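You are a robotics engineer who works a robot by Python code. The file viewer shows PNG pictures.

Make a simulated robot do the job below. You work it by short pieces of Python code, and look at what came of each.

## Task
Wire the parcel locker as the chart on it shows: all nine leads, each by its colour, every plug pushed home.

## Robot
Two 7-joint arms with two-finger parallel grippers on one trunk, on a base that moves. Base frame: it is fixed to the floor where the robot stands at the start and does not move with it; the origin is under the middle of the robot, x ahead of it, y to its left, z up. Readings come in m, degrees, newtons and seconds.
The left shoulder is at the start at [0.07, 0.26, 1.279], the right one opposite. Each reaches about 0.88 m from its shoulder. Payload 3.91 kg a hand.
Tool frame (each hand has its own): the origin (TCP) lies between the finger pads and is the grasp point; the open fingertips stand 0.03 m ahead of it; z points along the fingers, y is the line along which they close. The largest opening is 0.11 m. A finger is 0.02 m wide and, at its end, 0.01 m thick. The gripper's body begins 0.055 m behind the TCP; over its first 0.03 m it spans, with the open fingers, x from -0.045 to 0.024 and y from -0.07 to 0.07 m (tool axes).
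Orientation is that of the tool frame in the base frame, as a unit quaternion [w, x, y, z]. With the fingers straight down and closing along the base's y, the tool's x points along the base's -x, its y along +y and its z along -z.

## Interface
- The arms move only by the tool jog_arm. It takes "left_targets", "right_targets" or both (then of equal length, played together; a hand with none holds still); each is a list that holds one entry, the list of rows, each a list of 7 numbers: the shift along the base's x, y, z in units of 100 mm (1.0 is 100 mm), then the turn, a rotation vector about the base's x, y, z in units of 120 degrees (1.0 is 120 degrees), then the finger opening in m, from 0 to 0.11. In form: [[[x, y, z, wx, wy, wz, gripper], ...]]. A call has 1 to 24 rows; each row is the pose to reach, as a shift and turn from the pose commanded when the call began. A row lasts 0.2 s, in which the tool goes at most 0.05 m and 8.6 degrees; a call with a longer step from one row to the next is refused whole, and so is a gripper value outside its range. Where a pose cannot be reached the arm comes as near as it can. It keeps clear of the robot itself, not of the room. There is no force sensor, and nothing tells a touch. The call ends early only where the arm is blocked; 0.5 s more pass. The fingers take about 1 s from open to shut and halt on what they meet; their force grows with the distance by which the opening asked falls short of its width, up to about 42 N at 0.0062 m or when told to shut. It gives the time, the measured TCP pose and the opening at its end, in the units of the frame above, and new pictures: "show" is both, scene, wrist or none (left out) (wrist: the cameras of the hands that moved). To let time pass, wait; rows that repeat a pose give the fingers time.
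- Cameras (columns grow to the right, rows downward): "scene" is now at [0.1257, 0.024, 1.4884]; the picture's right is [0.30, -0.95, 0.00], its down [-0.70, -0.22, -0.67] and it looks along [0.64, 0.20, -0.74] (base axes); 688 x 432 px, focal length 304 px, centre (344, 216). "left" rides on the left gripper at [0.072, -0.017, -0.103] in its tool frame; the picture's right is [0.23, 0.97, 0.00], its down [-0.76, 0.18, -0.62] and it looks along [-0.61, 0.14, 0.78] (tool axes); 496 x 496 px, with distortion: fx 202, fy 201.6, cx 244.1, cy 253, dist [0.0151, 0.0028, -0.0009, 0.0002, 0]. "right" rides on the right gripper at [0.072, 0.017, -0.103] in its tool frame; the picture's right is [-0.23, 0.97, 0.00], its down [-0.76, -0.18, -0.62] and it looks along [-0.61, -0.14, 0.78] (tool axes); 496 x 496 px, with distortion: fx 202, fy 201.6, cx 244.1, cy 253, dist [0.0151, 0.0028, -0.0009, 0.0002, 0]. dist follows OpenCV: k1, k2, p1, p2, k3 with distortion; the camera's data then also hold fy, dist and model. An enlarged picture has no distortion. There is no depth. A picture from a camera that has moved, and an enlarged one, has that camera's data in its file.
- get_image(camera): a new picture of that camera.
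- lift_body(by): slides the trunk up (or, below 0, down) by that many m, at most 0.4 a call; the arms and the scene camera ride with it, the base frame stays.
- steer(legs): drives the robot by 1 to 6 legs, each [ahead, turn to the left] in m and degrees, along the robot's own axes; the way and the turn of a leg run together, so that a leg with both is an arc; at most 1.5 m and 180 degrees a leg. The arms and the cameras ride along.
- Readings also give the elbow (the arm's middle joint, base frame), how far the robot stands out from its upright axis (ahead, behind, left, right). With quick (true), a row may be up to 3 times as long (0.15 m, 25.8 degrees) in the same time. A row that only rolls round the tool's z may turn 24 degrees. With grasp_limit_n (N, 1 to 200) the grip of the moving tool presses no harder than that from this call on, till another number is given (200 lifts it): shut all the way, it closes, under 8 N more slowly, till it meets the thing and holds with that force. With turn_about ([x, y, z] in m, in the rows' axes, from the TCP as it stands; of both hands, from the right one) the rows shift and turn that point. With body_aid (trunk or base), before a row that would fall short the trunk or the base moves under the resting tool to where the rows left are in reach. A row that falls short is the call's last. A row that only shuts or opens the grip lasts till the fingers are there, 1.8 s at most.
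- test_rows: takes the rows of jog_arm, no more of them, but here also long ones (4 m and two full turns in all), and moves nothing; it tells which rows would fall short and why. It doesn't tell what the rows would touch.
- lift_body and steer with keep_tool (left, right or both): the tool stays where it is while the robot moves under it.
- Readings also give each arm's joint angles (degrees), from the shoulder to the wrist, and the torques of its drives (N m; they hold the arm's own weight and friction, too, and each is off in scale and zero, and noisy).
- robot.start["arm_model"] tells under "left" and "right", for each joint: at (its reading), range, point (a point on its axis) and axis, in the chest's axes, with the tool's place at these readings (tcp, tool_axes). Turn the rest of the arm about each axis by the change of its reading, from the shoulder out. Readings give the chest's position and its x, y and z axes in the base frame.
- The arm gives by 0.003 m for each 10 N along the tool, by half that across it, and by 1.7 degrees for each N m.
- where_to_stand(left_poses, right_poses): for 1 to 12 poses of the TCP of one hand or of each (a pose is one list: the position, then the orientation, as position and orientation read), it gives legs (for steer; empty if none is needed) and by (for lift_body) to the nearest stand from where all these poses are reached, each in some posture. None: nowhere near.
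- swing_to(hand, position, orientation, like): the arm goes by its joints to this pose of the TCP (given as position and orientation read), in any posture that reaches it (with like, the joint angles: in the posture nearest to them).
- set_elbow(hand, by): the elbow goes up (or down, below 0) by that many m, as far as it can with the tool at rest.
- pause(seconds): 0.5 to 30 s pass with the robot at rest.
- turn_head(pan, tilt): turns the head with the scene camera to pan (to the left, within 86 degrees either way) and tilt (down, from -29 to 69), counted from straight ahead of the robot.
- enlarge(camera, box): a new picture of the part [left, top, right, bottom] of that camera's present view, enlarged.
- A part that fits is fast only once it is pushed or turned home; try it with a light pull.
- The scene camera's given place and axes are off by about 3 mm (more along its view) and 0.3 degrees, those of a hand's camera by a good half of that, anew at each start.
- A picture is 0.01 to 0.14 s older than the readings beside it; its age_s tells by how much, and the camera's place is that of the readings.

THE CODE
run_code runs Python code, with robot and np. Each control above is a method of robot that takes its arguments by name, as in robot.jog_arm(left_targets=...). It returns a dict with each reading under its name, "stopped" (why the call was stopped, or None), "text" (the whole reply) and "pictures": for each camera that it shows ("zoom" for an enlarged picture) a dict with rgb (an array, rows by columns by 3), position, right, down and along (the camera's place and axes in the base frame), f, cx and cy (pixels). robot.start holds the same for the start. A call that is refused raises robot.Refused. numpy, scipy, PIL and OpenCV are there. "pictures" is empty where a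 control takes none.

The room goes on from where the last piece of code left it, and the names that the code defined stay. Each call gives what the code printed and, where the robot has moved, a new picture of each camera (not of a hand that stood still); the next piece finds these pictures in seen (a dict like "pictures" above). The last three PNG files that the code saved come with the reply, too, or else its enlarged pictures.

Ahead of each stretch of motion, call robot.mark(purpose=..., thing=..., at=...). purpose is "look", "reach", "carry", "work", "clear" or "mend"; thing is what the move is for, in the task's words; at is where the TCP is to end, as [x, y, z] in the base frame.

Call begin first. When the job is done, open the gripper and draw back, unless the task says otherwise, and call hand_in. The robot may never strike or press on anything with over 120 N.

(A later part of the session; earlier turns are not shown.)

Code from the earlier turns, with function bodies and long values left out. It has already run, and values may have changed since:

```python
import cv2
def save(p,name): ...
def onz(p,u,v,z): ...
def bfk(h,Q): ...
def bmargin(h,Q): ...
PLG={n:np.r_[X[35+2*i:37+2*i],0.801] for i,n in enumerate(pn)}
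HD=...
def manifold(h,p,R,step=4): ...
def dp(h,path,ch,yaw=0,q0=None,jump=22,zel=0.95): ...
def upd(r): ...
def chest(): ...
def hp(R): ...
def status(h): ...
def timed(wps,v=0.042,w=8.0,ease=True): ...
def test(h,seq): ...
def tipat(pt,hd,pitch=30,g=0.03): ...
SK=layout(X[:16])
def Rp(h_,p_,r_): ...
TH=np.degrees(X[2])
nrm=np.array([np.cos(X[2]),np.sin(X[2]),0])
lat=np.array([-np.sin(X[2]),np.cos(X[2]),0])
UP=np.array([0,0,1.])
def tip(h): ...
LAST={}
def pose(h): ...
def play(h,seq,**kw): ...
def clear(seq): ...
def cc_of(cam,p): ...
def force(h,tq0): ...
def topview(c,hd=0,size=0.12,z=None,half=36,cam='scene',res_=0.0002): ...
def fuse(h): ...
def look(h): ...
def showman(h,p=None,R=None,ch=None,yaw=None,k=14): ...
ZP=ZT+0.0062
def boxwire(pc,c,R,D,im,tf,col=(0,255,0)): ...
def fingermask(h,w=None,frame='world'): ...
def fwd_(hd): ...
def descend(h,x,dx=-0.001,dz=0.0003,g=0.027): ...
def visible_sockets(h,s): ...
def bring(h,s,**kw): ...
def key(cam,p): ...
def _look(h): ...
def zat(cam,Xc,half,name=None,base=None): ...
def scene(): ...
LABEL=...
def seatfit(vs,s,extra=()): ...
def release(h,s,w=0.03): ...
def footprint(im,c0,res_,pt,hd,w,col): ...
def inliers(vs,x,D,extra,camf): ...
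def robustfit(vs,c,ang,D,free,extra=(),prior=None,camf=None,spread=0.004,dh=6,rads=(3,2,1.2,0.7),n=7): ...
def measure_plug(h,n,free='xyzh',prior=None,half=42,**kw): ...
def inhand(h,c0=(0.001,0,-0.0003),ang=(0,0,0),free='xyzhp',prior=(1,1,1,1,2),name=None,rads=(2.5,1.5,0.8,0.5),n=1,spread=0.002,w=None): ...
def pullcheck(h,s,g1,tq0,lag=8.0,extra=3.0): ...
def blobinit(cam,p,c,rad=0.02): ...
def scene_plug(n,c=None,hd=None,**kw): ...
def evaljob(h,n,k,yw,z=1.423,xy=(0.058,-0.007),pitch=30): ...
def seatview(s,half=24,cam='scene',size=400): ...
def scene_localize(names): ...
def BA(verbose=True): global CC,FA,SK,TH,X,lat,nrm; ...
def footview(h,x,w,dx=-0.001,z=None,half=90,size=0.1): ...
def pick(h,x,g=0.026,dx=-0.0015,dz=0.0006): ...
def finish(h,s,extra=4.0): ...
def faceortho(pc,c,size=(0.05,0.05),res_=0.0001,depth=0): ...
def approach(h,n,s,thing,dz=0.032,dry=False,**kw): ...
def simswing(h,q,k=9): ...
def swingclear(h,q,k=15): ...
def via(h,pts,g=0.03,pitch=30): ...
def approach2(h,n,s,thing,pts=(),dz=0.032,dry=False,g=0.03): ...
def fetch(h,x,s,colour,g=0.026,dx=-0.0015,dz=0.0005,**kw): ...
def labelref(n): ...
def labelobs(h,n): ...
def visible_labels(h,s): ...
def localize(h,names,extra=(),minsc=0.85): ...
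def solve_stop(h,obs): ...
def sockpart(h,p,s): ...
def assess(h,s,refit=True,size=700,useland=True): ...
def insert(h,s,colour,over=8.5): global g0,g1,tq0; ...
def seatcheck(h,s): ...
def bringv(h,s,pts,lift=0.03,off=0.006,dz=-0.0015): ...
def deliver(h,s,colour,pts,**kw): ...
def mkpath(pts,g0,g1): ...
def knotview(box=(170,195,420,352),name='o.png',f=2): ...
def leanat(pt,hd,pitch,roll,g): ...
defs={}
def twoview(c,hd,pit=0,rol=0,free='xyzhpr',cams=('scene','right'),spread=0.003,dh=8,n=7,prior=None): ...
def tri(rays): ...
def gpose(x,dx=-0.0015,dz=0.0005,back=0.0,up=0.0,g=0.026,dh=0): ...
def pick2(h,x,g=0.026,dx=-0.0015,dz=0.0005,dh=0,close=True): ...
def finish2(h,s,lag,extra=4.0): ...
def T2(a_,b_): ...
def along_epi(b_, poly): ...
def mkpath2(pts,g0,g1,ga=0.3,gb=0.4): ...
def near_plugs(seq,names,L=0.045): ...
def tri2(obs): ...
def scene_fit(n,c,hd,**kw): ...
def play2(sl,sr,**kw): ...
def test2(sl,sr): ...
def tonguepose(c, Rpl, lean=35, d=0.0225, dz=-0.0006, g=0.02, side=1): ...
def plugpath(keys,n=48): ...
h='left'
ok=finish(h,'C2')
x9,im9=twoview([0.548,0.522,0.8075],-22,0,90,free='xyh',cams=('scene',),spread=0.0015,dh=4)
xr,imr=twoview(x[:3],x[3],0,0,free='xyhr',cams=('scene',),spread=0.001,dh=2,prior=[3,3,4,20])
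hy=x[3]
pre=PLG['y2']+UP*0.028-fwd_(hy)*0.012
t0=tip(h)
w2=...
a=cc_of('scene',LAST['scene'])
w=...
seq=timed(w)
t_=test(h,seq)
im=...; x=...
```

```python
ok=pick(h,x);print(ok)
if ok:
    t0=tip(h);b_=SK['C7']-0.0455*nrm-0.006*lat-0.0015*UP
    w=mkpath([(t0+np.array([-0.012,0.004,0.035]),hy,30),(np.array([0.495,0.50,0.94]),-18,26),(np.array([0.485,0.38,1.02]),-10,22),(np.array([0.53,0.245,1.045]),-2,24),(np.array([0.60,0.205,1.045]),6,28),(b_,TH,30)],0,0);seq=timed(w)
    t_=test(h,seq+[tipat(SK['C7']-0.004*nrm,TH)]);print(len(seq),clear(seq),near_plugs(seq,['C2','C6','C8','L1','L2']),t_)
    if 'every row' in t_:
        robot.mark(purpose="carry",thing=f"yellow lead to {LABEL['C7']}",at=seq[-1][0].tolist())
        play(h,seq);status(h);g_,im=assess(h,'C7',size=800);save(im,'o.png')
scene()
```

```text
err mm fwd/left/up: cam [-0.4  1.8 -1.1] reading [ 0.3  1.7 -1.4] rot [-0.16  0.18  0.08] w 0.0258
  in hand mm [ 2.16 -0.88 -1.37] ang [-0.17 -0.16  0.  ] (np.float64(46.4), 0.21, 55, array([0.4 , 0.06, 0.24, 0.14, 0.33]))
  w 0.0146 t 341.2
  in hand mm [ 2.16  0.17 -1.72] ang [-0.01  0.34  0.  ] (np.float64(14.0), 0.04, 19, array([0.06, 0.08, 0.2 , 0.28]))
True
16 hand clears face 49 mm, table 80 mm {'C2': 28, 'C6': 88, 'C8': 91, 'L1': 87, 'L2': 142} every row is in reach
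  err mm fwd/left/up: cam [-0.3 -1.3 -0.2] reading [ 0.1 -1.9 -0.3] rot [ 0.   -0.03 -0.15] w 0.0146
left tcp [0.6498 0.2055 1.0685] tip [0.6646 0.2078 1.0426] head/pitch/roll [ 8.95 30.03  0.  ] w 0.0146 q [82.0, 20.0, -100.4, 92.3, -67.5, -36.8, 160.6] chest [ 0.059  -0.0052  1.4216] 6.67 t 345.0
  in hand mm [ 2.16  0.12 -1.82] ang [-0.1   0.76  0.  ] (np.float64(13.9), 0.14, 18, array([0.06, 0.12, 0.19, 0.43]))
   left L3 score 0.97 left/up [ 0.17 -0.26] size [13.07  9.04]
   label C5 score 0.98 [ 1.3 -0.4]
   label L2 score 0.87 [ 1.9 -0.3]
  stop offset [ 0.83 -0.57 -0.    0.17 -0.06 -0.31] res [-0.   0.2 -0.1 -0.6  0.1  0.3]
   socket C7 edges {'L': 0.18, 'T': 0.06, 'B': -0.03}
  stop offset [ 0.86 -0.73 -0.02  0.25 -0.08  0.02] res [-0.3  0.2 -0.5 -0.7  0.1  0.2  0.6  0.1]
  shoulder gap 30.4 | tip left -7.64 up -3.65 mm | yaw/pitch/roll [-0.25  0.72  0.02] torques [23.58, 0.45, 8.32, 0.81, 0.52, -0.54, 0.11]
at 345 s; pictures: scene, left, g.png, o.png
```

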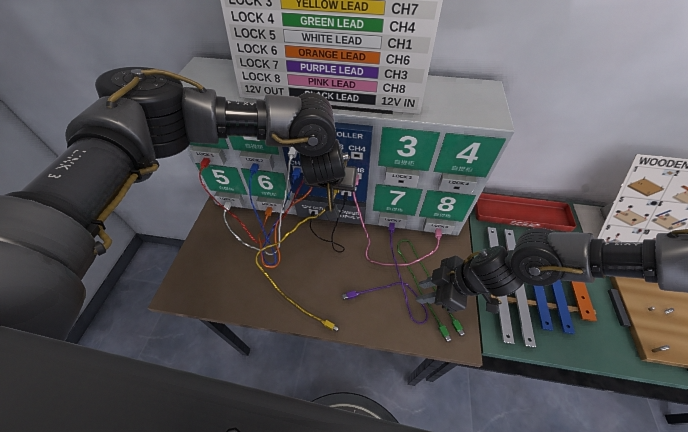

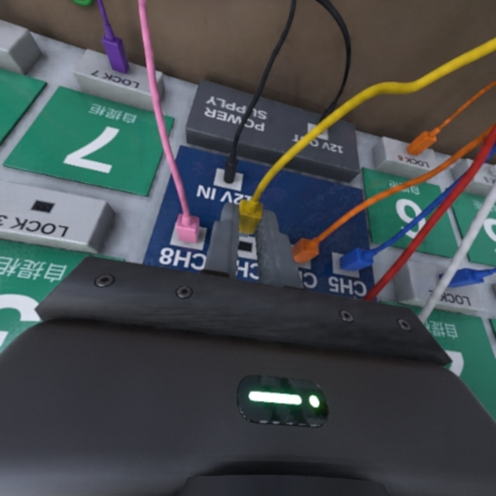

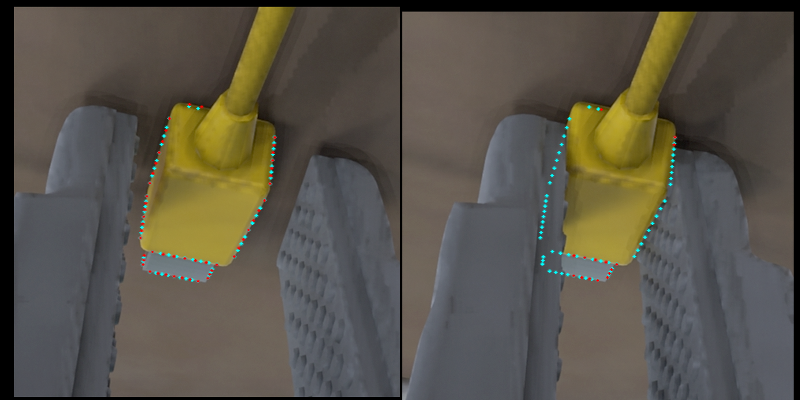

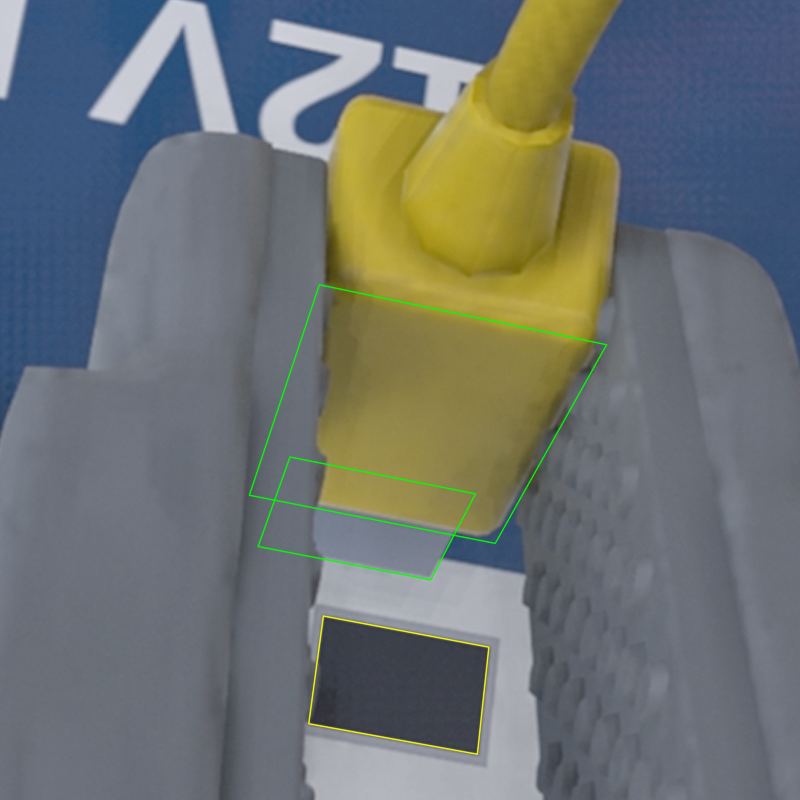

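```python
ok=insert(h,'C7','yellow');print(ok);status(h)
```

```text
err mm fwd/left/up: cam [ 1.4  1.8 -0.1] reading [ 1.8  2.1 -0.8] rot [0.16 0.   0.22] w 0.0146
  in hand mm [ 2.16  0.13 -1.92] ang [-0.1   0.21  0.  ] (np.float64(14.0), 0.06, 18, array([0.06, 0.12, 0.18, 0.43]))
   left L3 score 0.97 left/up [0.59 0.31] size [13.    8.99]
   label C8 score 0.98 [0.4 0.2]
   label C5 score 0.98 [0. 0.]
  stop offset [-0.28 -0.31 -0.05  0.41 -0.06 -0.21] res [ 0.   0.1  0.4  0.1 -0.2 -0.5]
   socket C7 edges {'L': 0.19, 'T': 0.03}
  stop offset [-0.23 -0.42 -0.08  0.4  -0.07  0.03] res [-0.1  0.2 -0.   0.1 -0.7 -0.7  0.8  0.1]
  shoulder gap 16.7 | tip left 1.41 up 0.34 mm | yaw/pitch/roll [ 0.19 -0.33  0.18] torques [23.63, 1.03, 8.58, -0.07, 0.47, -0.51, 0.12]
  moved fwd/left/up [18.2 -1.4 -0. ] asked (25.16, np.float64(-1.41), -0.94) w 0.0146 
   label C8 score 0.98 [ 0.1 -0.4]
   label C5 score 0.98 [-1.  -0.5]
  stop offset [-0.9   0.04  0.77  0.18 -0.06 -0.06] res [ 0.4  0.1 -0.2 -0.3]
  shoulder gap -1.1 | tip left 0.17 up -0.40 mm | yaw/pitch/roll [0.07 0.52 0.28] torques [29.15, 1.61, 10.05, -3.72, 2.1, -2.49, 0.08]
force [14.6 -1.6 -0.6]
True
left tcp [0.6809 0.2181 1.0715] tip [0.6956 0.2207 1.0455] head/pitch/roll [ 9.27 29.68  0.27] w 0.0146 q [82.2, 19.5, -99.7, 84.5, -64.4, -33.4, 153.1] chest [ 0.0562 -0.0058  1.4212] 6.68 t 348.1
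at 348 s; pictures: scene, left, o.png
```

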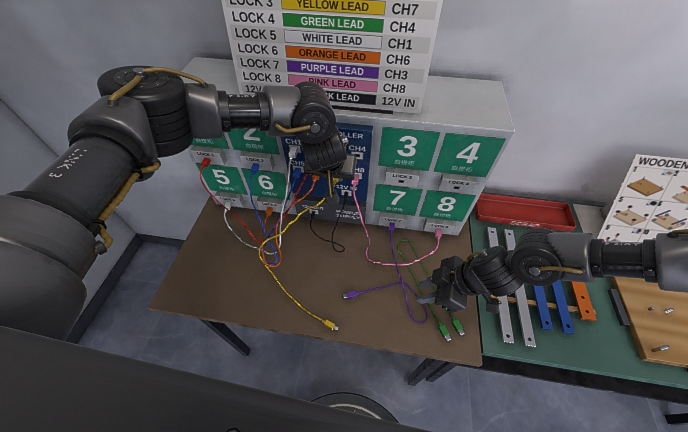

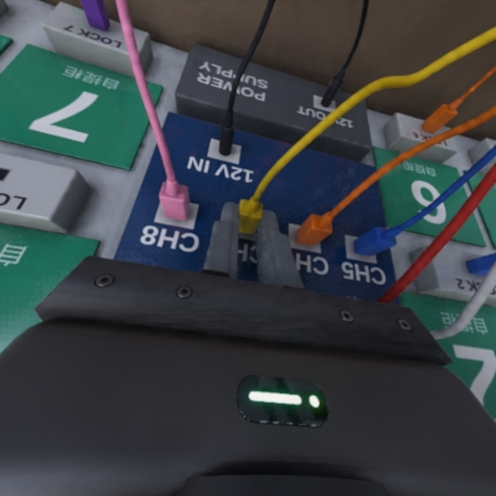

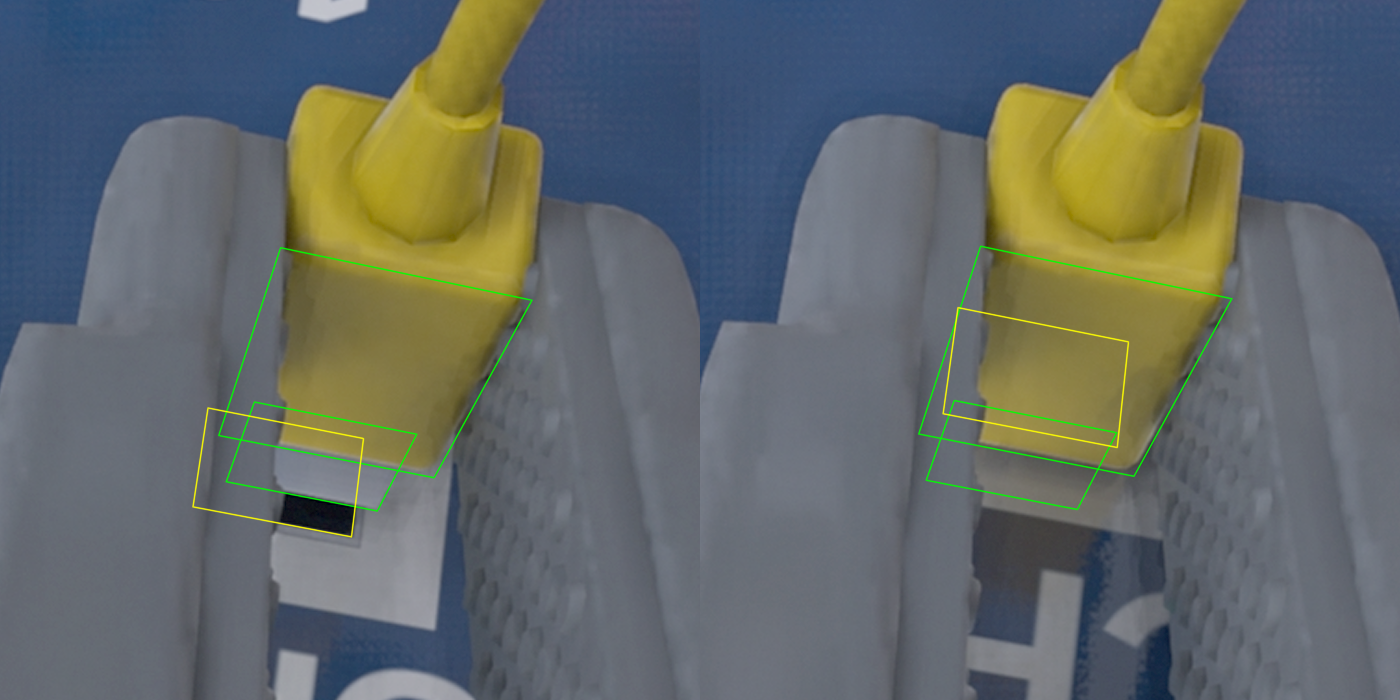

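```python
ok=finish(h,'C7')
if ok:
    save(seatcheck(h,'C7'),'o.png');knotview((190,190,430,360),'a.png')
    p,im=topview(np.array([0.40,0.155]),0,size=0.16,half=48);save(im,'c.png')
```

```text
moved fwd/left/up [-0.9  0.  -0.5] asked (np.float64(-11.412721399229435), 0, 0.6) w 0.0146 
   label C8 score 0.98 [0.4 0.3]
   label C5 score 0.98 [-0.2 -0.1]
  stop offset [-0.45 -0.31  0.01  0.65  0.02 -0.22] res [ 0.2  0.6 -0.2 -0.9]
  shoulder gap -1.0 | tip left 0.22 up -0.29 mm | yaw/pitch/roll [ 0.08 -0.57 -0.01] torques [21.65, 0.12, 6.89, 2.06, -0.19, 0.55, 0.23]
force [-8.1  0.7  1.1]
holds True
  w 0.0298 t 349.8
   label C5 score 0.98 [ 0.3 -0.9]
   label L7 score 0.99 [ 0.9 -0.3]
  stop offset [-0.18 -0.44  0.96 -0.06  0.19 -0.51] res [-0.  -0.3  0.2  0.1]
   label C5 score 0.98 [ 0.3 -0.9]
   label L7 score 0.99 [ 0.9 -0.3]
  stop offset [-0.18 -0.44  0.96 -0.06  0.19 -0.51] res [-0.  -0.3  0.2  0.1]
  seat of C7 if on axis: gap -0.09 left -0.28 (0.21, 38, array([0.1 , 0.04, 0.01]))
at 350 s; pictures: scene, left, o.png, a.png, c.png
```

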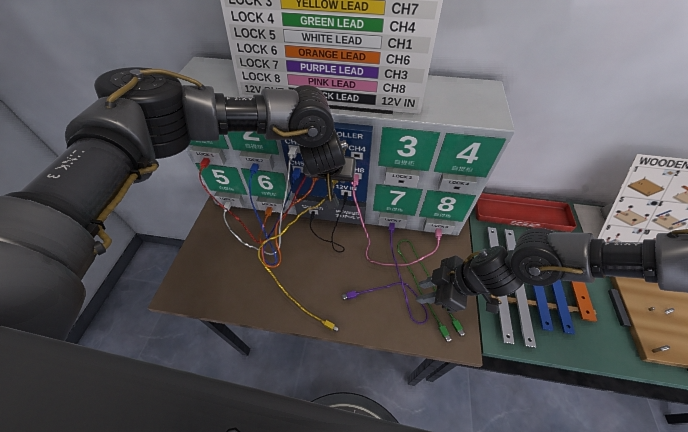

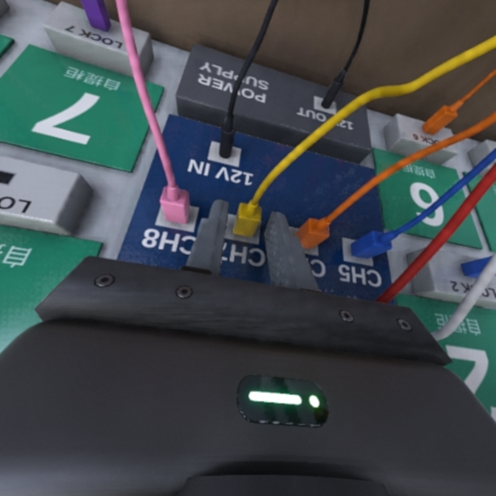

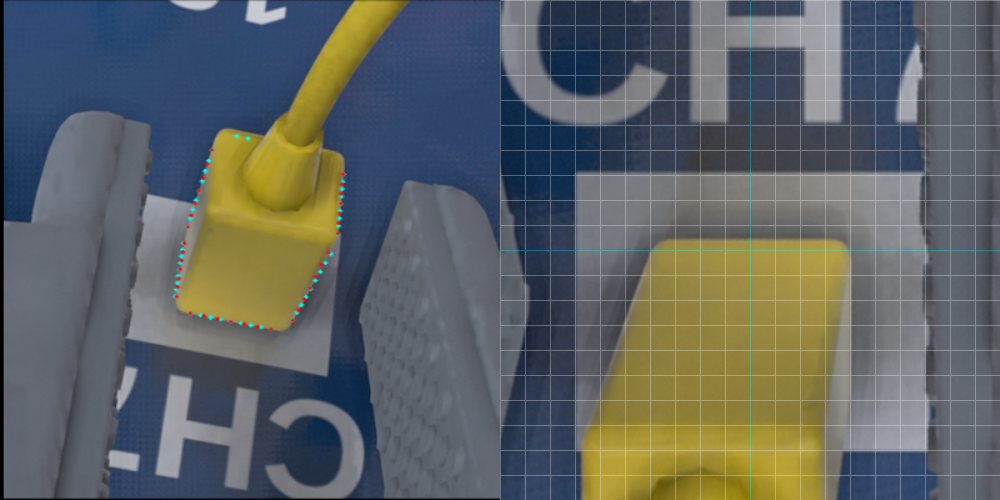

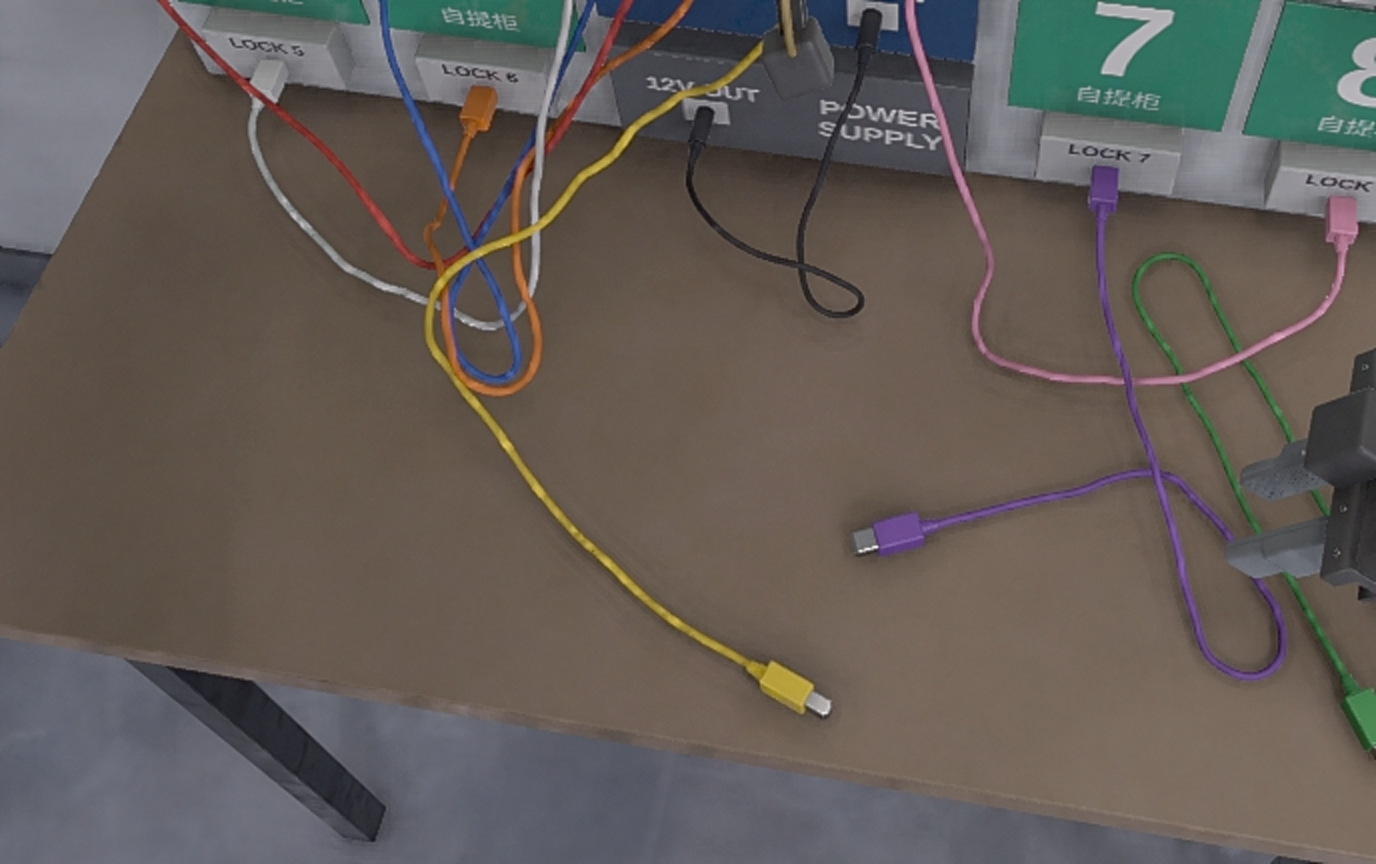

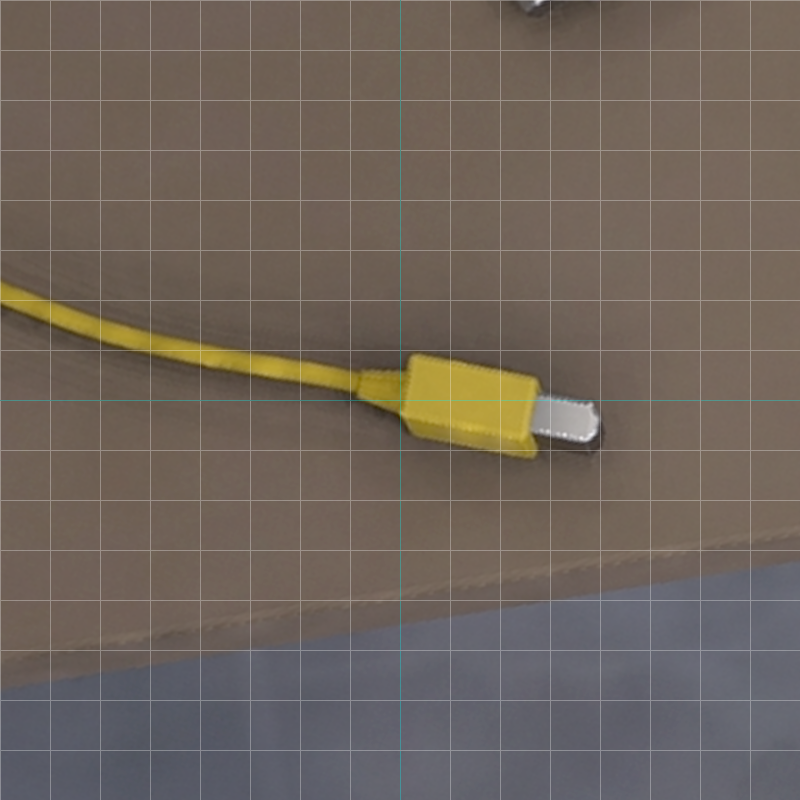

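```python
x,im=twoview([0.398,0.141,0.8075],-101,0,90,free='xyh',cams=('scene',),spread=0.0015,dh=4);PLG['y1']=x[:3].copy();HD['y1']=x[3]
print({k:(PLG[k],HD[k]) for k in('g1','g2','p2')})
PLG['gA']=PLG['g1'].copy();HD['gA']=HD['g1']%360;PLG['gB']=PLG['g1'].copy();HD['gB']=HD['g1']%360-360
PLG['ho']=np.array([0.48,0.14,0.92]);HD['ho']=-45;PLG['ho2']=np.array([0.50,-0.04,0.92]);HD['ho2']=-55
import time
t_=time.time()
for yw in (-10,0,7,14,20,26,32):
    out=[]
    for hh,n_,k_ in(('right','p2','C3'),('right','gA','C4'),('right','gB','C4'),('left','ho','L3'),('left','ho2','L4')):
        if (hh=='right' and yw<10) or (hh=='left' and yw>15): continue
        out.append((hh,n_,k_,round(float(evaljob(hh,n_,k_,yw)[0]),1)))
    print(yw,out,round(time.time()-t_))
```

```text
[0.398  0.1401 0.8075] [-102.6    0.    90. ] (np.float64(32.2), 0.54, 48, array([0.07, 0.06, 0.21]))
{'g1': (array([ 0.4771, -0.1474,  0.8057]), np.float64(-141.4876806164794)), 'g2': (array([ 0.5022, -0.1787,  0.8057]), np.float64(-141.33556266373725)), 'p2': (array([0.4956, 0.1103, 0.8057]), np.float64(123.14182309562418))}
-10 [('left', 'ho', 'L3', -1.0), ('left', 'ho2', 'L4', 2.7)] 1
0 [('left', 'ho', 'L3', 2.6), ('left', 'ho2', 'L4', 6.8)] 1
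7 [('left', 'ho', 'L3', 9.8), ('left', 'ho2', 'L4', -1.0)] 2
14 [('right', 'p2', 'C3', 7.4), ('right', 'gA', 'C4', -1.0), ('right', 'gB', 'C4', 3.9), ('left', 'ho', 'L3', 9.1), ('left', 'ho2', 'L4', -1.0)] 3
20 [('right', 'p2', 'C3', 10.8), ('right', 'gA', 'C4', -1.0), ('right', 'gB', 'C4', 4.5)] 4
26 [('right', 'p2', 'C3', 6.9), ('right', 'gA', 'C4', -1.0), ('right', 'gB', 'C4', 8.0)] 4
32 [('right', 'p2', 'C3', 3.3), ('right', 'gA', 'C4', -1.0), ('right', 'gB', 'C4', 7.2)] 5
at 350 s; pictures: 1387_zoom.png
```

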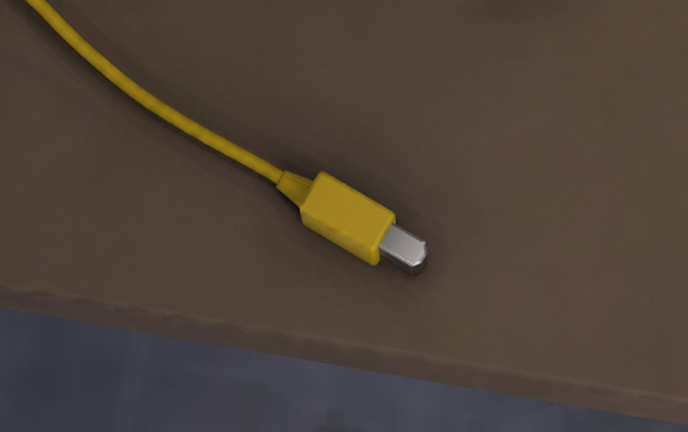

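```python
def showjob(hh,n_,k_,yw,k=7):
    v,tr=evaljob(hh,n_,k_,yw);print(hh,n_,k_,yw,round(float(v),1))
    if tr is None: return
    for i in np.linspace(0,len(tr)-1,k).astype(int):
        el=Rp(yw,0,0)@bfk(hh,tr[i:i+1])[2][0,3]+np.array([0.058,-0.007,1.423]);print('   ',np.degrees(tr[i]).round(0),bmargin(hh,tr[i:i+1]).round(0),el.round(2))
showjob('right','p2','C3',20);showjob('right','gB','C4',26);showjob('left','ho','L3',7);showjob('left','ho2','L4',0)
for yw in(0,-10,-20):
    print(yw,[(hh,round(float(evaljob(hh,'gB','L4',yw)[0]),1)) for hh in('left','right')])
for k_ in('C3','C4','L3','L4'):
    for hh in('left','right'):
        row_=[]
        for yw in(-20,-10,0,7,14,20,26,32):
            pth=[tipat(SK[k_]-d_*nrm,TH)[:2] for d_ in(0.06,0.04,0.01)];row_.append(round(float(dp(hh,pth,np.array([0.058,-0.007,1.423]),yw,jump=26)[0])))
        print(k_,hh,row_)
```

```text
right p2 C3 20 10.8
    [ 44.  16. -78.  62. -53.  -7.  16.] [31.] [ 0.49 -0.21  1.16]
    [ 46.  19. -76.  73. -55. -12.  27.] [29.] [ 0.5  -0.23  1.17]
    [ 37.  18. -60.  78. -54. -30.  40.] [30.] [ 0.46 -0.23  1.14]
    [ 28.  10. -38.  83. -56. -54.  48.] [28.] [ 0.41 -0.2   1.1 ]
    [ 26.   1. -28.  87. -52. -72.  52.] [24.] [ 0.39 -0.16  1.09]
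    [ 31.  -6. -32.  90. -26. -92.  52.] [17.] [ 0.4  -0.1   1.12]
    [ 47.  -9. -39.  76.   1. -99.  48.] [14.] [ 0.46 -0.06  1.19]
right gB C4 26 8.0
    [  61.   26. -121.   76.  -65.    4.  -50.] [19.] [ 0.57 -0.21  1.24]
    [  68.   24. -124.   83.  -68.    4.  -49.] [16.] [ 0.58 -0.19  1.27]
    [  74.    7. -133.   77.  -71.    4.  -68.] [13.] [ 0.57 -0.08  1.3 ]
    [  80.   -2. -137.   79.  -73.   -1.  -88.] [10.] [ 0.55 -0.02  1.34]
    [  86.   -5. -136.   84.  -73.   -8. -105.] [11.] [0.55 0.   1.38]
    [  98.   -3. -133.   93.  -68.  -15. -132.] [14.] [ 0.55 -0.01  1.45]
    [ 110.   -1. -139.   89.  -50.   -8. -164.] [8.] [ 0.55 -0.03  1.53]
left ho L3 7 9.8
    [  66.   32. -115.  112.  -24.  -39.   92.] [32.] [0.37 0.47 1.28]
    [  72.   31. -114.  116.  -32.  -41.  104.] [28.] [0.39 0.47 1.31]
    [  71.   24. -108.  110.  -42.  -44.  120.] [34.] [0.41 0.43 1.3 ]
    [  73.   17. -105.  102.  -52.  -44.  137.] [32.] [0.44 0.38 1.31]
    [  73.   11. -100.   95.  -61.  -44.  147.] [23.] [0.45 0.35 1.31]
    [ 77.   2. -99.  83. -68. -40. 159.] [13.] [0.46 0.29 1.33]
    [ 79.  -6. -95.  59. -67. -35. 152.] [17.] [0.47 0.24 1.35]
left ho2 L4 0 6.8
    [  59.   15. -100.  100.  -40.  -42.   96.] [38.] [0.44 0.32 1.23]
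    [ 62.  14. -96. 104. -51. -44. 107.] [33.] [0.46 0.32 1.24]
    [ 54.  10. -81.  95. -62. -52. 112.] [22.] [0.44 0.29 1.21]
    [ 42.   1. -56.  85. -69. -69. 104.] [15.] [0.4  0.23 1.16]
    [ 42.  -5. -49.  78. -63. -77. 100.] [18.] [0.39 0.2  1.16]
    [ 47. -10. -48.  67. -53. -83. 100.] [13.] [0.41 0.16 1.19]
    [ 58. -16. -49.  45. -36. -77.  92.] [7.] [0.44 0.13 1.25]
0 [('left', -1.0), ('right', -1.0)]
-10 [('left', 11.0), ('right', 5.7)]
-20 [('left', 13.0), ('right', -1.0)]
C3 left [-1, 1, 5, 8, 12, 14, 15, 7]
C3 right [-1, -1, -1, -1, 7, 10, 7, 9]
C4 left [2, 1, 5, 9, 12, 12, 9, -1]
C4 right [-1, -1, -1, 6, 11, 7, 7, 8]
L3 left [9, 13, 18, 15, 9, 1, -1, -1]
L3 right [-1, 2, 15, 17, 18, 15, 14, 12]
L4 left [12, 18, 7, -1, -1, -1, -1, -1]
L4 right [3, 19, 25, 21, 18, 17, 15, 14]
at 350 s; pictures: none, as the robot has not moved
```

```python
BC=np.array([0.059,-0.006,0])
def unrot(seq,dyaw):
    Rz=Rp(-dyaw,0,0);return [(BC+Rz@(p_-BC),Rz@R_,g__) for p_,R_,g__ in seq]
def pathfrom(start,pts,g0=0.03,g1=0.03):
    from scipy.interpolate import PchipInterpolator
    P_=np.array([np.r_[p_,hd_,pi_] for p_,hd_,pi_ in [start]+pts]);d=np.r_[0,np.cumsum(np.maximum(np.linalg.norm(np.diff(P_[:,:3],axis=0),axis=1)/0.042,np.linalg.norm(np.diff(P_[:,3:],axis=0),axis=1)/8))]
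    f_=PchipInterpolator(d,P_);return [tipat(q[:3],q[3],q[4],g0+(g1-g0)*u) for u,q in zip(np.linspace(0,1,41),f_(np.linspace(0,d[-1],41)))]
for dy in(6,8,10,13):
    t0=BC+Rp(dy,0,0)@(tip('right')-BC);h0=hp(pose('right')[1])[0]+dy
    w=pathfrom((t0,h0,30),[(PLG['p2']+UP*0.03,123,30),(PLG['p2'],123,30)])
    w2=pathfrom((PLG['p2'],123,30),[(PLG['p2']+UP*0.04,118,30),(np.array([0.52,0.13,0.92]),70,30),(np.array([0.57,0.18,1.06]),25,30),(SK['C3']-0.045*nrm,TH,30),(SK['C3']-0.004*nrm,TH,30)])
    print(dy,test('right',unrot(timed(w),dy)),'|',test('right',unrot(timed(w+w2),dy)))
```

```text
6 every row is in reach | right hand would fall short: row 20, 21, 22, 23 (row 20: the arm would meet the other arm; short by 0.038 m and 6.0 degrees; the last pose is in reach with the trunk moved by -0.15 m; with body_aid the robot looks for a place from which the rows are in reach)
8 every row is in reach | right hand would fall short: row 19, 20, 21, 22, 23 (row 19: joint 5, 7 at its end (1 is at the shoulder); short by 0.022 m and 5.0 degrees; another posture of the arm reaches the last pose; with body_aid the robot looks for a place from which the rows are in reach)
10 every row is in reach | right hand would fall short: row 18, 19, 20 (row 18: joint 5, 7 at its end (1 is at the shoulder); short by 0.038 m and 8.0 degrees; another posture of the arm reaches the last pose; with body_aid the robot looks for a place from which the rows are in reach)
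13 every row is in reach | right hand would fall short: row 17, 18, 19, 20 (row 17: joint 5, 7 at its end (1 is at the shoulder); short by 0.016 m and 4.0 degrees; another posture of the arm reaches the last pose; with body_aid the robot looks for a place from which the rows are in reach)
at 350 s; pictures: scene
```

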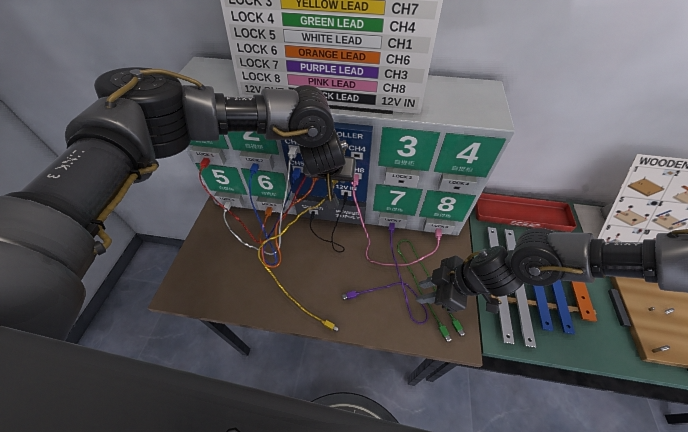

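```python
chh=np.array([0.058,-0.007,1.423])
for nm,ps in(('p2',tipat(PLG['p2']+UP*0.03,123)),('mid',tipat(np.array([0.52,0.13,0.92]),70)),('mid2',tipat(np.array([0.57,0.18,1.06]),25)),('C3',tipat(SK['C3']-0.045*nrm,TH)),('C3in',tipat(SK['C3']-0.006*nrm,TH))):
    print(nm);showman('right',ps[0],ps[1],chh,15,k=9)
showjob('right','p2','C3',15)
```

```text
p2
   [ 17. -23.  21.  66. -44. -92. -76.] m [0.] elb [ 0.284 -0.074  1.094]
   [ 21. -18.  19.  58. -68. -86. -51.] m [5.] elb [ 0.318 -0.098  1.094]
   [ 24. -11.   7.  53. -78. -74. -33.] m [6.] elb [ 0.349 -0.127  1.096]
   [ 28.  -4. -13.  52. -79. -57. -19.] m [5.] elb [ 0.379 -0.157  1.103]
   [ 33.   3. -34.  54. -76. -39.  -7.] m [8.] elb [ 0.411 -0.184  1.118]
   [ 40.   8. -57.  58. -68. -22.   5.] m [16.] elb [ 0.445 -0.202  1.142]
   [ 50.  12. -83.  63. -55.  -5.  20.] m [29.] elb [ 0.484 -0.21   1.182]
   [  61.   11. -111.   68.  -37.    7.   38.] m [34.] elb [ 0.518 -0.196  1.232]
   [  73.    2. -144.   71.   -7.   14.   62.] m [3.] elb [ 0.535 -0.145  1.29 ]
mid
   [  2. -23.  -6.  98.  -5. -82. -46.] m [0.] elb [ 0.194 -0.086  1.076]
   [  4. -19.  -3.  96. -34. -81. -19.] m [4.] elb [ 0.214 -0.104  1.069]
   [  8. -14.  -5.  94. -54. -79.   5.] m [9.] elb [ 0.245 -0.127  1.065]
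   [ 12.  -7. -13.  92. -65. -73.  26.] m [16.] elb [ 0.286 -0.16   1.064]
   [ 19.   2. -27.  92. -67. -64.  44.] m [17.] elb [ 0.337 -0.202  1.074]
   [ 30.  12. -50.  93. -61. -53.  62.] m [23.] elb [ 0.407 -0.243  1.11 ]
   [ 44.  18. -74.  94. -51. -44.  77.] m [33.] elb [ 0.471 -0.257  1.166]
   [  64.   17. -105.   96.  -36.  -34.   95.] m [40.] elb [ 0.533 -0.232  1.254]
   [  85.    2. -143.   97.  -11.  -28.  119.] m [4.] elb [ 0.553 -0.135  1.366]
mid2
   [ 104.  -16. -132.   96.  -49.  -21. -169.] m [3.] elb [ 0.501 -0.03   1.489]
   [  47.   -4.  -80.   91.   80. -108.   -7.] m [4.] elb [ 0.447 -0.112  1.172]
   [  42.   -4.  -73.   94.   63. -104.    2.] m [11.] elb [ 0.43  -0.122  1.151]
   [  37.   -3.  -63.   97.   38. -101.   17.] m [14.] elb [ 0.408 -0.132  1.129]
   [  32.   -4.  -53.   99.   13. -100.   32.] m [15.] elb [ 0.386 -0.132  1.115]
   [  29.   -7.  -43.   99.  -13. -100.   47.] m [15.] elb [ 0.368 -0.121  1.108]
   [  27.  -11.  -35.   98.  -33. -101.   59.] m [12.] elb [ 0.355 -0.106  1.107]
   [  27.  -16.  -25.   95.  -59. -103.   74.] m [7.] elb [ 0.343 -0.078  1.114]
   [  27.  -22.  -15.   91.  -80. -108.   86.] m [1.] elb [ 0.332 -0.047  1.127]
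C3
   [ 104.  -20. -130.   69.  -55.   -2. -172.] m [0.] elb [ 0.486 -0.008  1.489]
   [ 53. -20. -59.  61.  78. -99. -13.] m [3.] elb [ 0.429 -0.017  1.227]
   [  50.  -15.  -57.   70.   52. -100.   11.] m [8.] elb [ 0.437 -0.046  1.207]
   [ 47. -13. -50.  75.  21. -99.  35.] m [10.] elb [ 0.436 -0.062  1.193]
   [ 46. -14. -40.  76. -12. -99.  59.] m [9.] elb [ 0.433 -0.062  1.189]
   [  47.  -16.  -32.   73.  -40. -100.   80.] m [7.] elb [ 0.434 -0.051  1.198]
   [  51.  -19.  -25.   65.  -69. -100.  104.] m [4.] elb [ 0.442 -0.036  1.223]
   [ 82. -12. -83.  58. -83. -40. 161.] m [1.] elb [ 0.514 -0.044  1.374]
   [  90.  -13. -101.   62.  -75.  -24.  170.] m [2.] elb [ 0.514 -0.038  1.418]
C3in
   [ 52. -22. -45.  56.  58. -88.  -4.] m [1.] elb [ 0.423 -0.008  1.23 ]
   [ 50. -17. -45.  64.  30. -93.  23.] m [6.] elb [ 0.437 -0.039  1.213]
   [ 51. -15. -38.  66. -11. -93.  56.] m [8.] elb [ 0.447 -0.053  1.212]
   [ 55. -15. -33.  60. -45. -91.  86.] m [8.] elb [ 0.462 -0.049  1.236]
   [ 62. -15. -37.  51. -68. -83. 111.] m [8.] elb [ 0.483 -0.044  1.278]
   [ 70. -14. -52.  46. -76. -68. 128.] m [8.] elb [ 0.499 -0.041  1.319]
   [ 79. -13. -73.  45. -77. -47. 143.] m [7.] elb [ 0.508 -0.037  1.362]
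   [ 87. -14. -94.  48. -73. -27. 155.] m [9.] elb [ 0.508 -0.03   1.4  ]
   [  96.  -17. -118.   54.  -63.   -8.  170.] m [2.] elb [ 0.499 -0.017  1.444]
right p2 C3 15 8.5
    [ 50.   9. -89.  56. -50.   0.  18.] [32.] [ 0.48 -0.19  1.18]
    [ 50.  13. -82.  67. -54.  -8.  26.] [30.] [ 0.49 -0.22  1.18]
    [ 42.  13. -67.  72. -52. -26.  40.] [32.] [ 0.46 -0.23  1.15]
    [ 35.   8. -50.  78. -53. -48.  52.] [31.] [ 0.43 -0.21  1.13]
    [ 31.  -0. -37.  82. -51. -68.  56.] [23.] [ 0.4  -0.17  1.11]
    [ 34.  -9. -35.  83. -30. -89.  56.] [14.] [ 0.4  -0.11  1.13]
    [ 49. -15. -40.  69.  -5. -95.  52.] [8.] [ 0.44 -0.06  1.21]
at 350 s; pictures: none, as the robot has not moved
```

```python
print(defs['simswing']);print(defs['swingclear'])
h='left';t0=tip(h)
w=mkpath([(t0-0.035*nrm+0.018*UP,TH,29),(np.array([0.58,0.235,1.075]),0,25),(np.array([0.50,0.29,1.04]),-20,24)],0.03,0.03);seq=timed(w)
t_=test(h,seq);print(len(seq),clear(seq),near_plugs(seq,['C2','C1']),t_)
if 'every row' in t_:
    robot.mark(purpose="clear",thing="plug in CH7",at=seq[-1][0].tolist())
    play(h,seq)
    robot.mark(purpose="reach",thing="purple lead's free plug (turn the base to reach CH3)",at=tipat(PLG['p2'],HD['p2'])[0].tolist())
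    r=upd(robot.steer(legs=[[0,8.3]]));print(r['stopped']);look('left');look('right');scene();status('left');status('right')
```

```text
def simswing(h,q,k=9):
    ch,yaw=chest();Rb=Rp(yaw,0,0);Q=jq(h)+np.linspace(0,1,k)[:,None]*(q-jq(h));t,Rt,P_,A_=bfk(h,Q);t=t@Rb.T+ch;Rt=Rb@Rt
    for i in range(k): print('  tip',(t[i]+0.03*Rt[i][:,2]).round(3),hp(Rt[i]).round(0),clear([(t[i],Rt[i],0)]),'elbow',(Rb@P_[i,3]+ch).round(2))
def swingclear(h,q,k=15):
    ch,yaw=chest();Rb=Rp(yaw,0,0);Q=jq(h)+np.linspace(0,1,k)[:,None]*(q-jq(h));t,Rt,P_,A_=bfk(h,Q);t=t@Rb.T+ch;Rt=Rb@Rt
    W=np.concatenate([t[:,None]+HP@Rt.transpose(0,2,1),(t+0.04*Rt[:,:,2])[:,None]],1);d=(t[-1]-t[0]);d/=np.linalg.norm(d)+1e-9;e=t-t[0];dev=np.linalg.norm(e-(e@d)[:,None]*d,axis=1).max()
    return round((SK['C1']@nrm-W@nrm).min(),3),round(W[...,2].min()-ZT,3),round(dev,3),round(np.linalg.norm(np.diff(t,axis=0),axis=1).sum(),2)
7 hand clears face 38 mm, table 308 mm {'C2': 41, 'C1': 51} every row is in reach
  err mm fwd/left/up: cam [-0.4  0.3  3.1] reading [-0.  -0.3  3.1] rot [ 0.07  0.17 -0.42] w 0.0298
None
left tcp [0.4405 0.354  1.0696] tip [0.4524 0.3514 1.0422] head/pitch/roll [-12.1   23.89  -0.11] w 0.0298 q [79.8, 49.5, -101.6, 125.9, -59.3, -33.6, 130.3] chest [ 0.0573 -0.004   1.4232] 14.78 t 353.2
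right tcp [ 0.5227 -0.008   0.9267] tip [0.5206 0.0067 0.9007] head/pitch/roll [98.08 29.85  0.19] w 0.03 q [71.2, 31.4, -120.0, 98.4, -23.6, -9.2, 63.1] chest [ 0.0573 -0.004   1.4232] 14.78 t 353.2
at 353 s; pictures: scene, right, left
```

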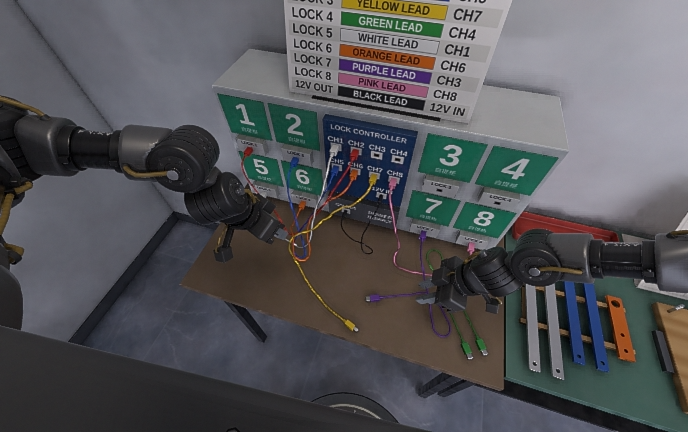

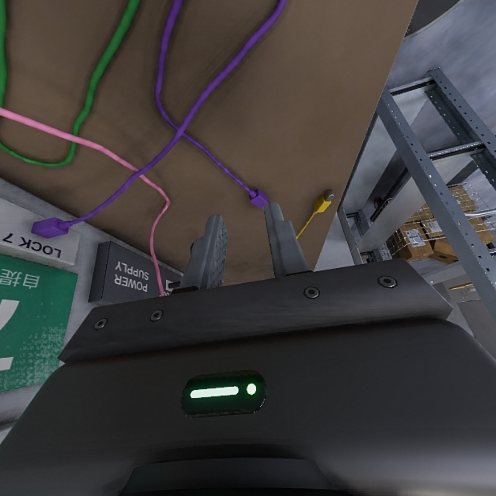

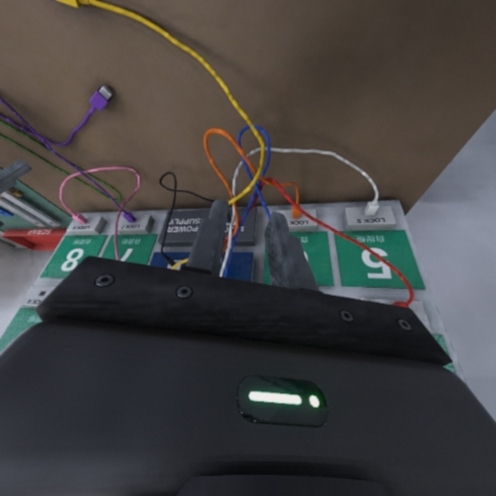

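```python
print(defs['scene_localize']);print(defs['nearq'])
scene_localize(['C3','C4','L3','L4'])
x,im=twoview(PLG['p2'],HD['p2'],0,0,free='xyhr',cams=('scene',),spread=0.0015,dh=3,prior=[3,3,4,20])
xr,imr=twoview(x[:3],x[3],0,x[5],free='xyzhpr',cams=('scene','right'),spread=0.001,dh=2,prior=[3,3,2,4,5,20]);save(np.hstack([im,imr]),'a.png')
h='right';ps=tipat(PLG['p2']+UP*0.032,HD['p2'])
ch_,yw_=chest();Rb=Rp(yw_,0,0);Q=manifold(h,Rb.T@(ps[0]-ch_),Rb.T@ps[1],3)
for q3 in(-35,-50):
    q=Q[np.argmin(abs(np.degrees(Q[:,2])-q3))];print(np.degrees(q).round(0),swingclear(h,q));simswing(h,q,7)
```

```text
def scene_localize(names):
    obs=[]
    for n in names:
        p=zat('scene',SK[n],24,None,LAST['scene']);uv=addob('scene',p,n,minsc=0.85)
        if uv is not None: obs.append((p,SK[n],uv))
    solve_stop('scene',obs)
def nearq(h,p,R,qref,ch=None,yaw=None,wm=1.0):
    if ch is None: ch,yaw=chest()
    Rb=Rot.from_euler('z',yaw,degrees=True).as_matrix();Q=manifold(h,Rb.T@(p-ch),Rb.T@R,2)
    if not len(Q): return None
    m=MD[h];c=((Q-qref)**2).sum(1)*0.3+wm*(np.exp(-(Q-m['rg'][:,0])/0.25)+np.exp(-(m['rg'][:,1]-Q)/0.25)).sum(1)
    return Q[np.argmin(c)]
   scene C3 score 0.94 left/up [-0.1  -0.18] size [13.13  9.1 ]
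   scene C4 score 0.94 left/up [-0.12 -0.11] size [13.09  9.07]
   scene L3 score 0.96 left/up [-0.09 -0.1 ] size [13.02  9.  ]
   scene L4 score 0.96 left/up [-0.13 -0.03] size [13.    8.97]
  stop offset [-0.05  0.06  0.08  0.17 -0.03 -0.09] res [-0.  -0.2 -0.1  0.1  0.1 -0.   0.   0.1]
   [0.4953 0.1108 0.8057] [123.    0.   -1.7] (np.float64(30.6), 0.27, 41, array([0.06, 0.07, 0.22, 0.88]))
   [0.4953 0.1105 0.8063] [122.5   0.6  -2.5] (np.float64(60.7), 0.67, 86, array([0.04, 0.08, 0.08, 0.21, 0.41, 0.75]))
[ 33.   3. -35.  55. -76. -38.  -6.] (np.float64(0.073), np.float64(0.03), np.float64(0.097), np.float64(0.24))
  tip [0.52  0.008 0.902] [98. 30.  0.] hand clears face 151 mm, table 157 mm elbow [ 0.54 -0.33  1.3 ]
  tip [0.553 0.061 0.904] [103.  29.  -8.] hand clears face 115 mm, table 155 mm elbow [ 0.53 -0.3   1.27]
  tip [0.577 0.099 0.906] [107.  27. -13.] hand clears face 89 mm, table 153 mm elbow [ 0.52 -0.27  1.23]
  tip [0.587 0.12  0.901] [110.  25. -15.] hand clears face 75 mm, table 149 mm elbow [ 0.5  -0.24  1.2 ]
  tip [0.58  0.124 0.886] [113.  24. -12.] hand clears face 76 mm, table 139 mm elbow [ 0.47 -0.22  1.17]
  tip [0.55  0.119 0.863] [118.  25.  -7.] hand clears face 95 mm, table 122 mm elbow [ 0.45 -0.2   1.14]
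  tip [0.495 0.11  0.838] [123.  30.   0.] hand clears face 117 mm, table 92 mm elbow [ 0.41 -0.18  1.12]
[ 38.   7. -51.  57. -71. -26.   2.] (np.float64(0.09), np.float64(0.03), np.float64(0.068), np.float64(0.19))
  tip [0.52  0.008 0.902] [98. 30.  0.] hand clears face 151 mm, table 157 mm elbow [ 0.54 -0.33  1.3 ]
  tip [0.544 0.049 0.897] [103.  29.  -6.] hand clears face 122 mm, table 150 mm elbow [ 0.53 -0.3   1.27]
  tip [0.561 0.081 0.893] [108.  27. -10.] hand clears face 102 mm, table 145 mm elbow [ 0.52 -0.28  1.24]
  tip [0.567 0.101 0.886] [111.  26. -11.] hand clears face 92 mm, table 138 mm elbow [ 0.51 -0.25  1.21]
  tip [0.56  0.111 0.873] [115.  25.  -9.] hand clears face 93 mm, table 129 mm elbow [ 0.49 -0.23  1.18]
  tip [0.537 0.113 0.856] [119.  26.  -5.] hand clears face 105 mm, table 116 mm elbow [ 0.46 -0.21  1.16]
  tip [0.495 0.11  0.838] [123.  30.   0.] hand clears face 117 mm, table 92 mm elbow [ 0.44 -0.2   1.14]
at 353 s; pictures: a.png
```

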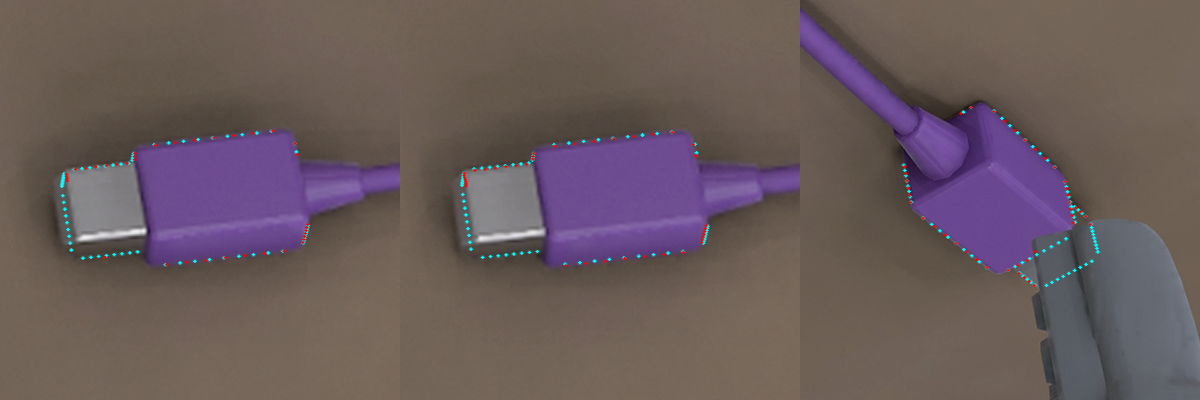

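```python
PLG['p2']=np.array([0.4953,0.1106,ZP]);HD['p2']=122.8
w=mkpath([(PLG['p2']+UP*0.032,HD['p2'],30),(PLG['p2'],HD['p2'],30)],0.03,0.03)
endp=[(SK['C3']-0.045*nrm,TH,30),(SK['C3']-0.004*nrm,TH,30)]
opts={'low turn':[(np.array([0.50,0.11,0.85]),110,30),(np.array([0.52,0.13,0.87]),20,30),(np.array([0.57,0.18,1.02]),9,32)],
'pitch45':[(np.array([0.50,0.11,0.85]),112,32),(np.array([0.52,0.13,0.92]),60,45),(np.array([0.57,0.18,1.06]),20,45)],
'pitch55':[(np.array([0.50,0.11,0.85]),112,32),(np.array([0.52,0.13,0.92]),70,55),(np.array([0.58,0.18,1.06]),30,55)],
'pitch20':[(np.array([0.50,0.11,0.85]),112,30),(np.array([0.52,0.13,0.92]),70,22),(np.array([0.59,0.18,1.08]),28,20)],
'hd high':[(np.array([0.50,0.11,0.85]),112,30),(np.array([0.53,0.14,0.96]),75,26),(np.array([0.62,0.19,1.10]),30,24)]}
for k_,o_ in opts.items():
    w2=pathfrom((PLG['p2'],HD['p2'],30),o_+endp);print(k_,test(h,timed(w+w2)))
```

```text
low turn every row is in reach
pitch45 every row is in reach
pitch55 every row is in reach
pitch20 every row is in reach
hd high every row is in reach
at 353 s; pictures: scene
```

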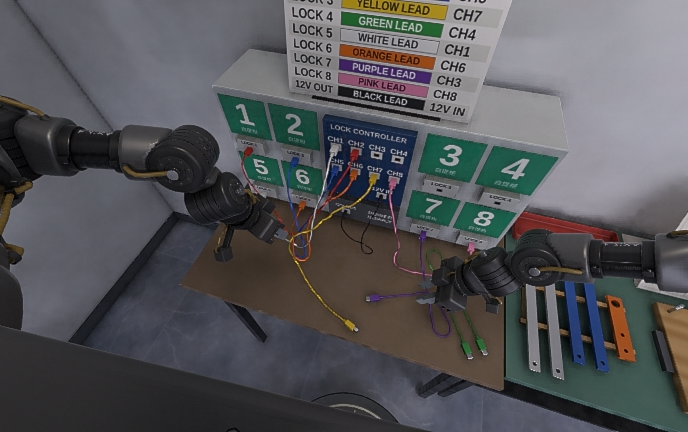

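```python
pre=PLG['p2']+UP*0.032
seq=timed(mkpath([(pre-fwd_(118)*0.03+UP*0.018,116,30),(pre,HD['p2'],30)],0.03,0.03));print(len(seq),clear(seq),test(h,seq))
robot.mark(purpose="reach",thing="purple lead's free plug",at=tipat(PLG['p2'],HD['p2'])[0].tolist())
play(h,seq);status(h);x,im=measure_plug(h,'p2');save(np.hstack([cv2.resize(im,(600,600)),footview(h,x,0.024)]),'o.png')
if np.linalg.norm(x[:3]-PLG['p2'])<0.004: ok=pick(h,x);print(ok);status(h)
scene()
```

```text
5 hand clears face 117 mm, table 92 mm every row is in reach
  err mm fwd/left/up: cam [-2.9  1.2 -0.3] reading [-2.4  1.7 -0.7] rot [ 0.04 -0.33 -0.06] w 0.03
right tcp [0.504  0.0949 0.8634] tip [0.4958 0.1076 0.8375] head/pitch/roll [122.74  30.33   0.04] w 0.03 q [66.7, 8.8, -124.1, 70.6, -25.6, 10.4, 47.0] chest [ 0.0597 -0.0062  1.4231] 14.78 t 354.7
   p2 at [0.4949 0.1104 0.8052] shift mm [-0.4 -0.2 -0.5] ang [123.   0.   0.] (np.float64(47.1), 0.16, 56, array([0.18, 0.37, 0.28, 0.14]))
  err mm fwd/left/up: cam [ 0.3 -0.8 -0.4] reading [ 1.1 -0.8 -0.2] rot [0.11 0.17 0.24] w 0.0261
  in hand mm [ 1.42 -0.12 -0.11] ang [-0.12 -0.31  0.  ] (np.float64(45.4), 0.21, 54, array([0.41, 0.06, 0.24, 0.15, 0.36]))
  w 0.015 t 356.4
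  in hand mm [1.42 0.   0.09] ang [-0.89 -0.4   0.  ] (np.float64(14.3), 0.44, 20, array([0.09, 0.19, 0.28, 0.52]))
True
right tcp [0.5055 0.0978 0.8317] tip [0.4973 0.1103 0.8056] head/pitch/roll [123.19  29.85   0.05] w 0.015 q [62.9, 5.8, -125.0, 62.3, -24.7, 13.5, 44.2] chest [ 0.0595 -0.0057  1.4231] 14.78 t 356.4
at 356 s; pictures: scene, right, o.png, g.png
```

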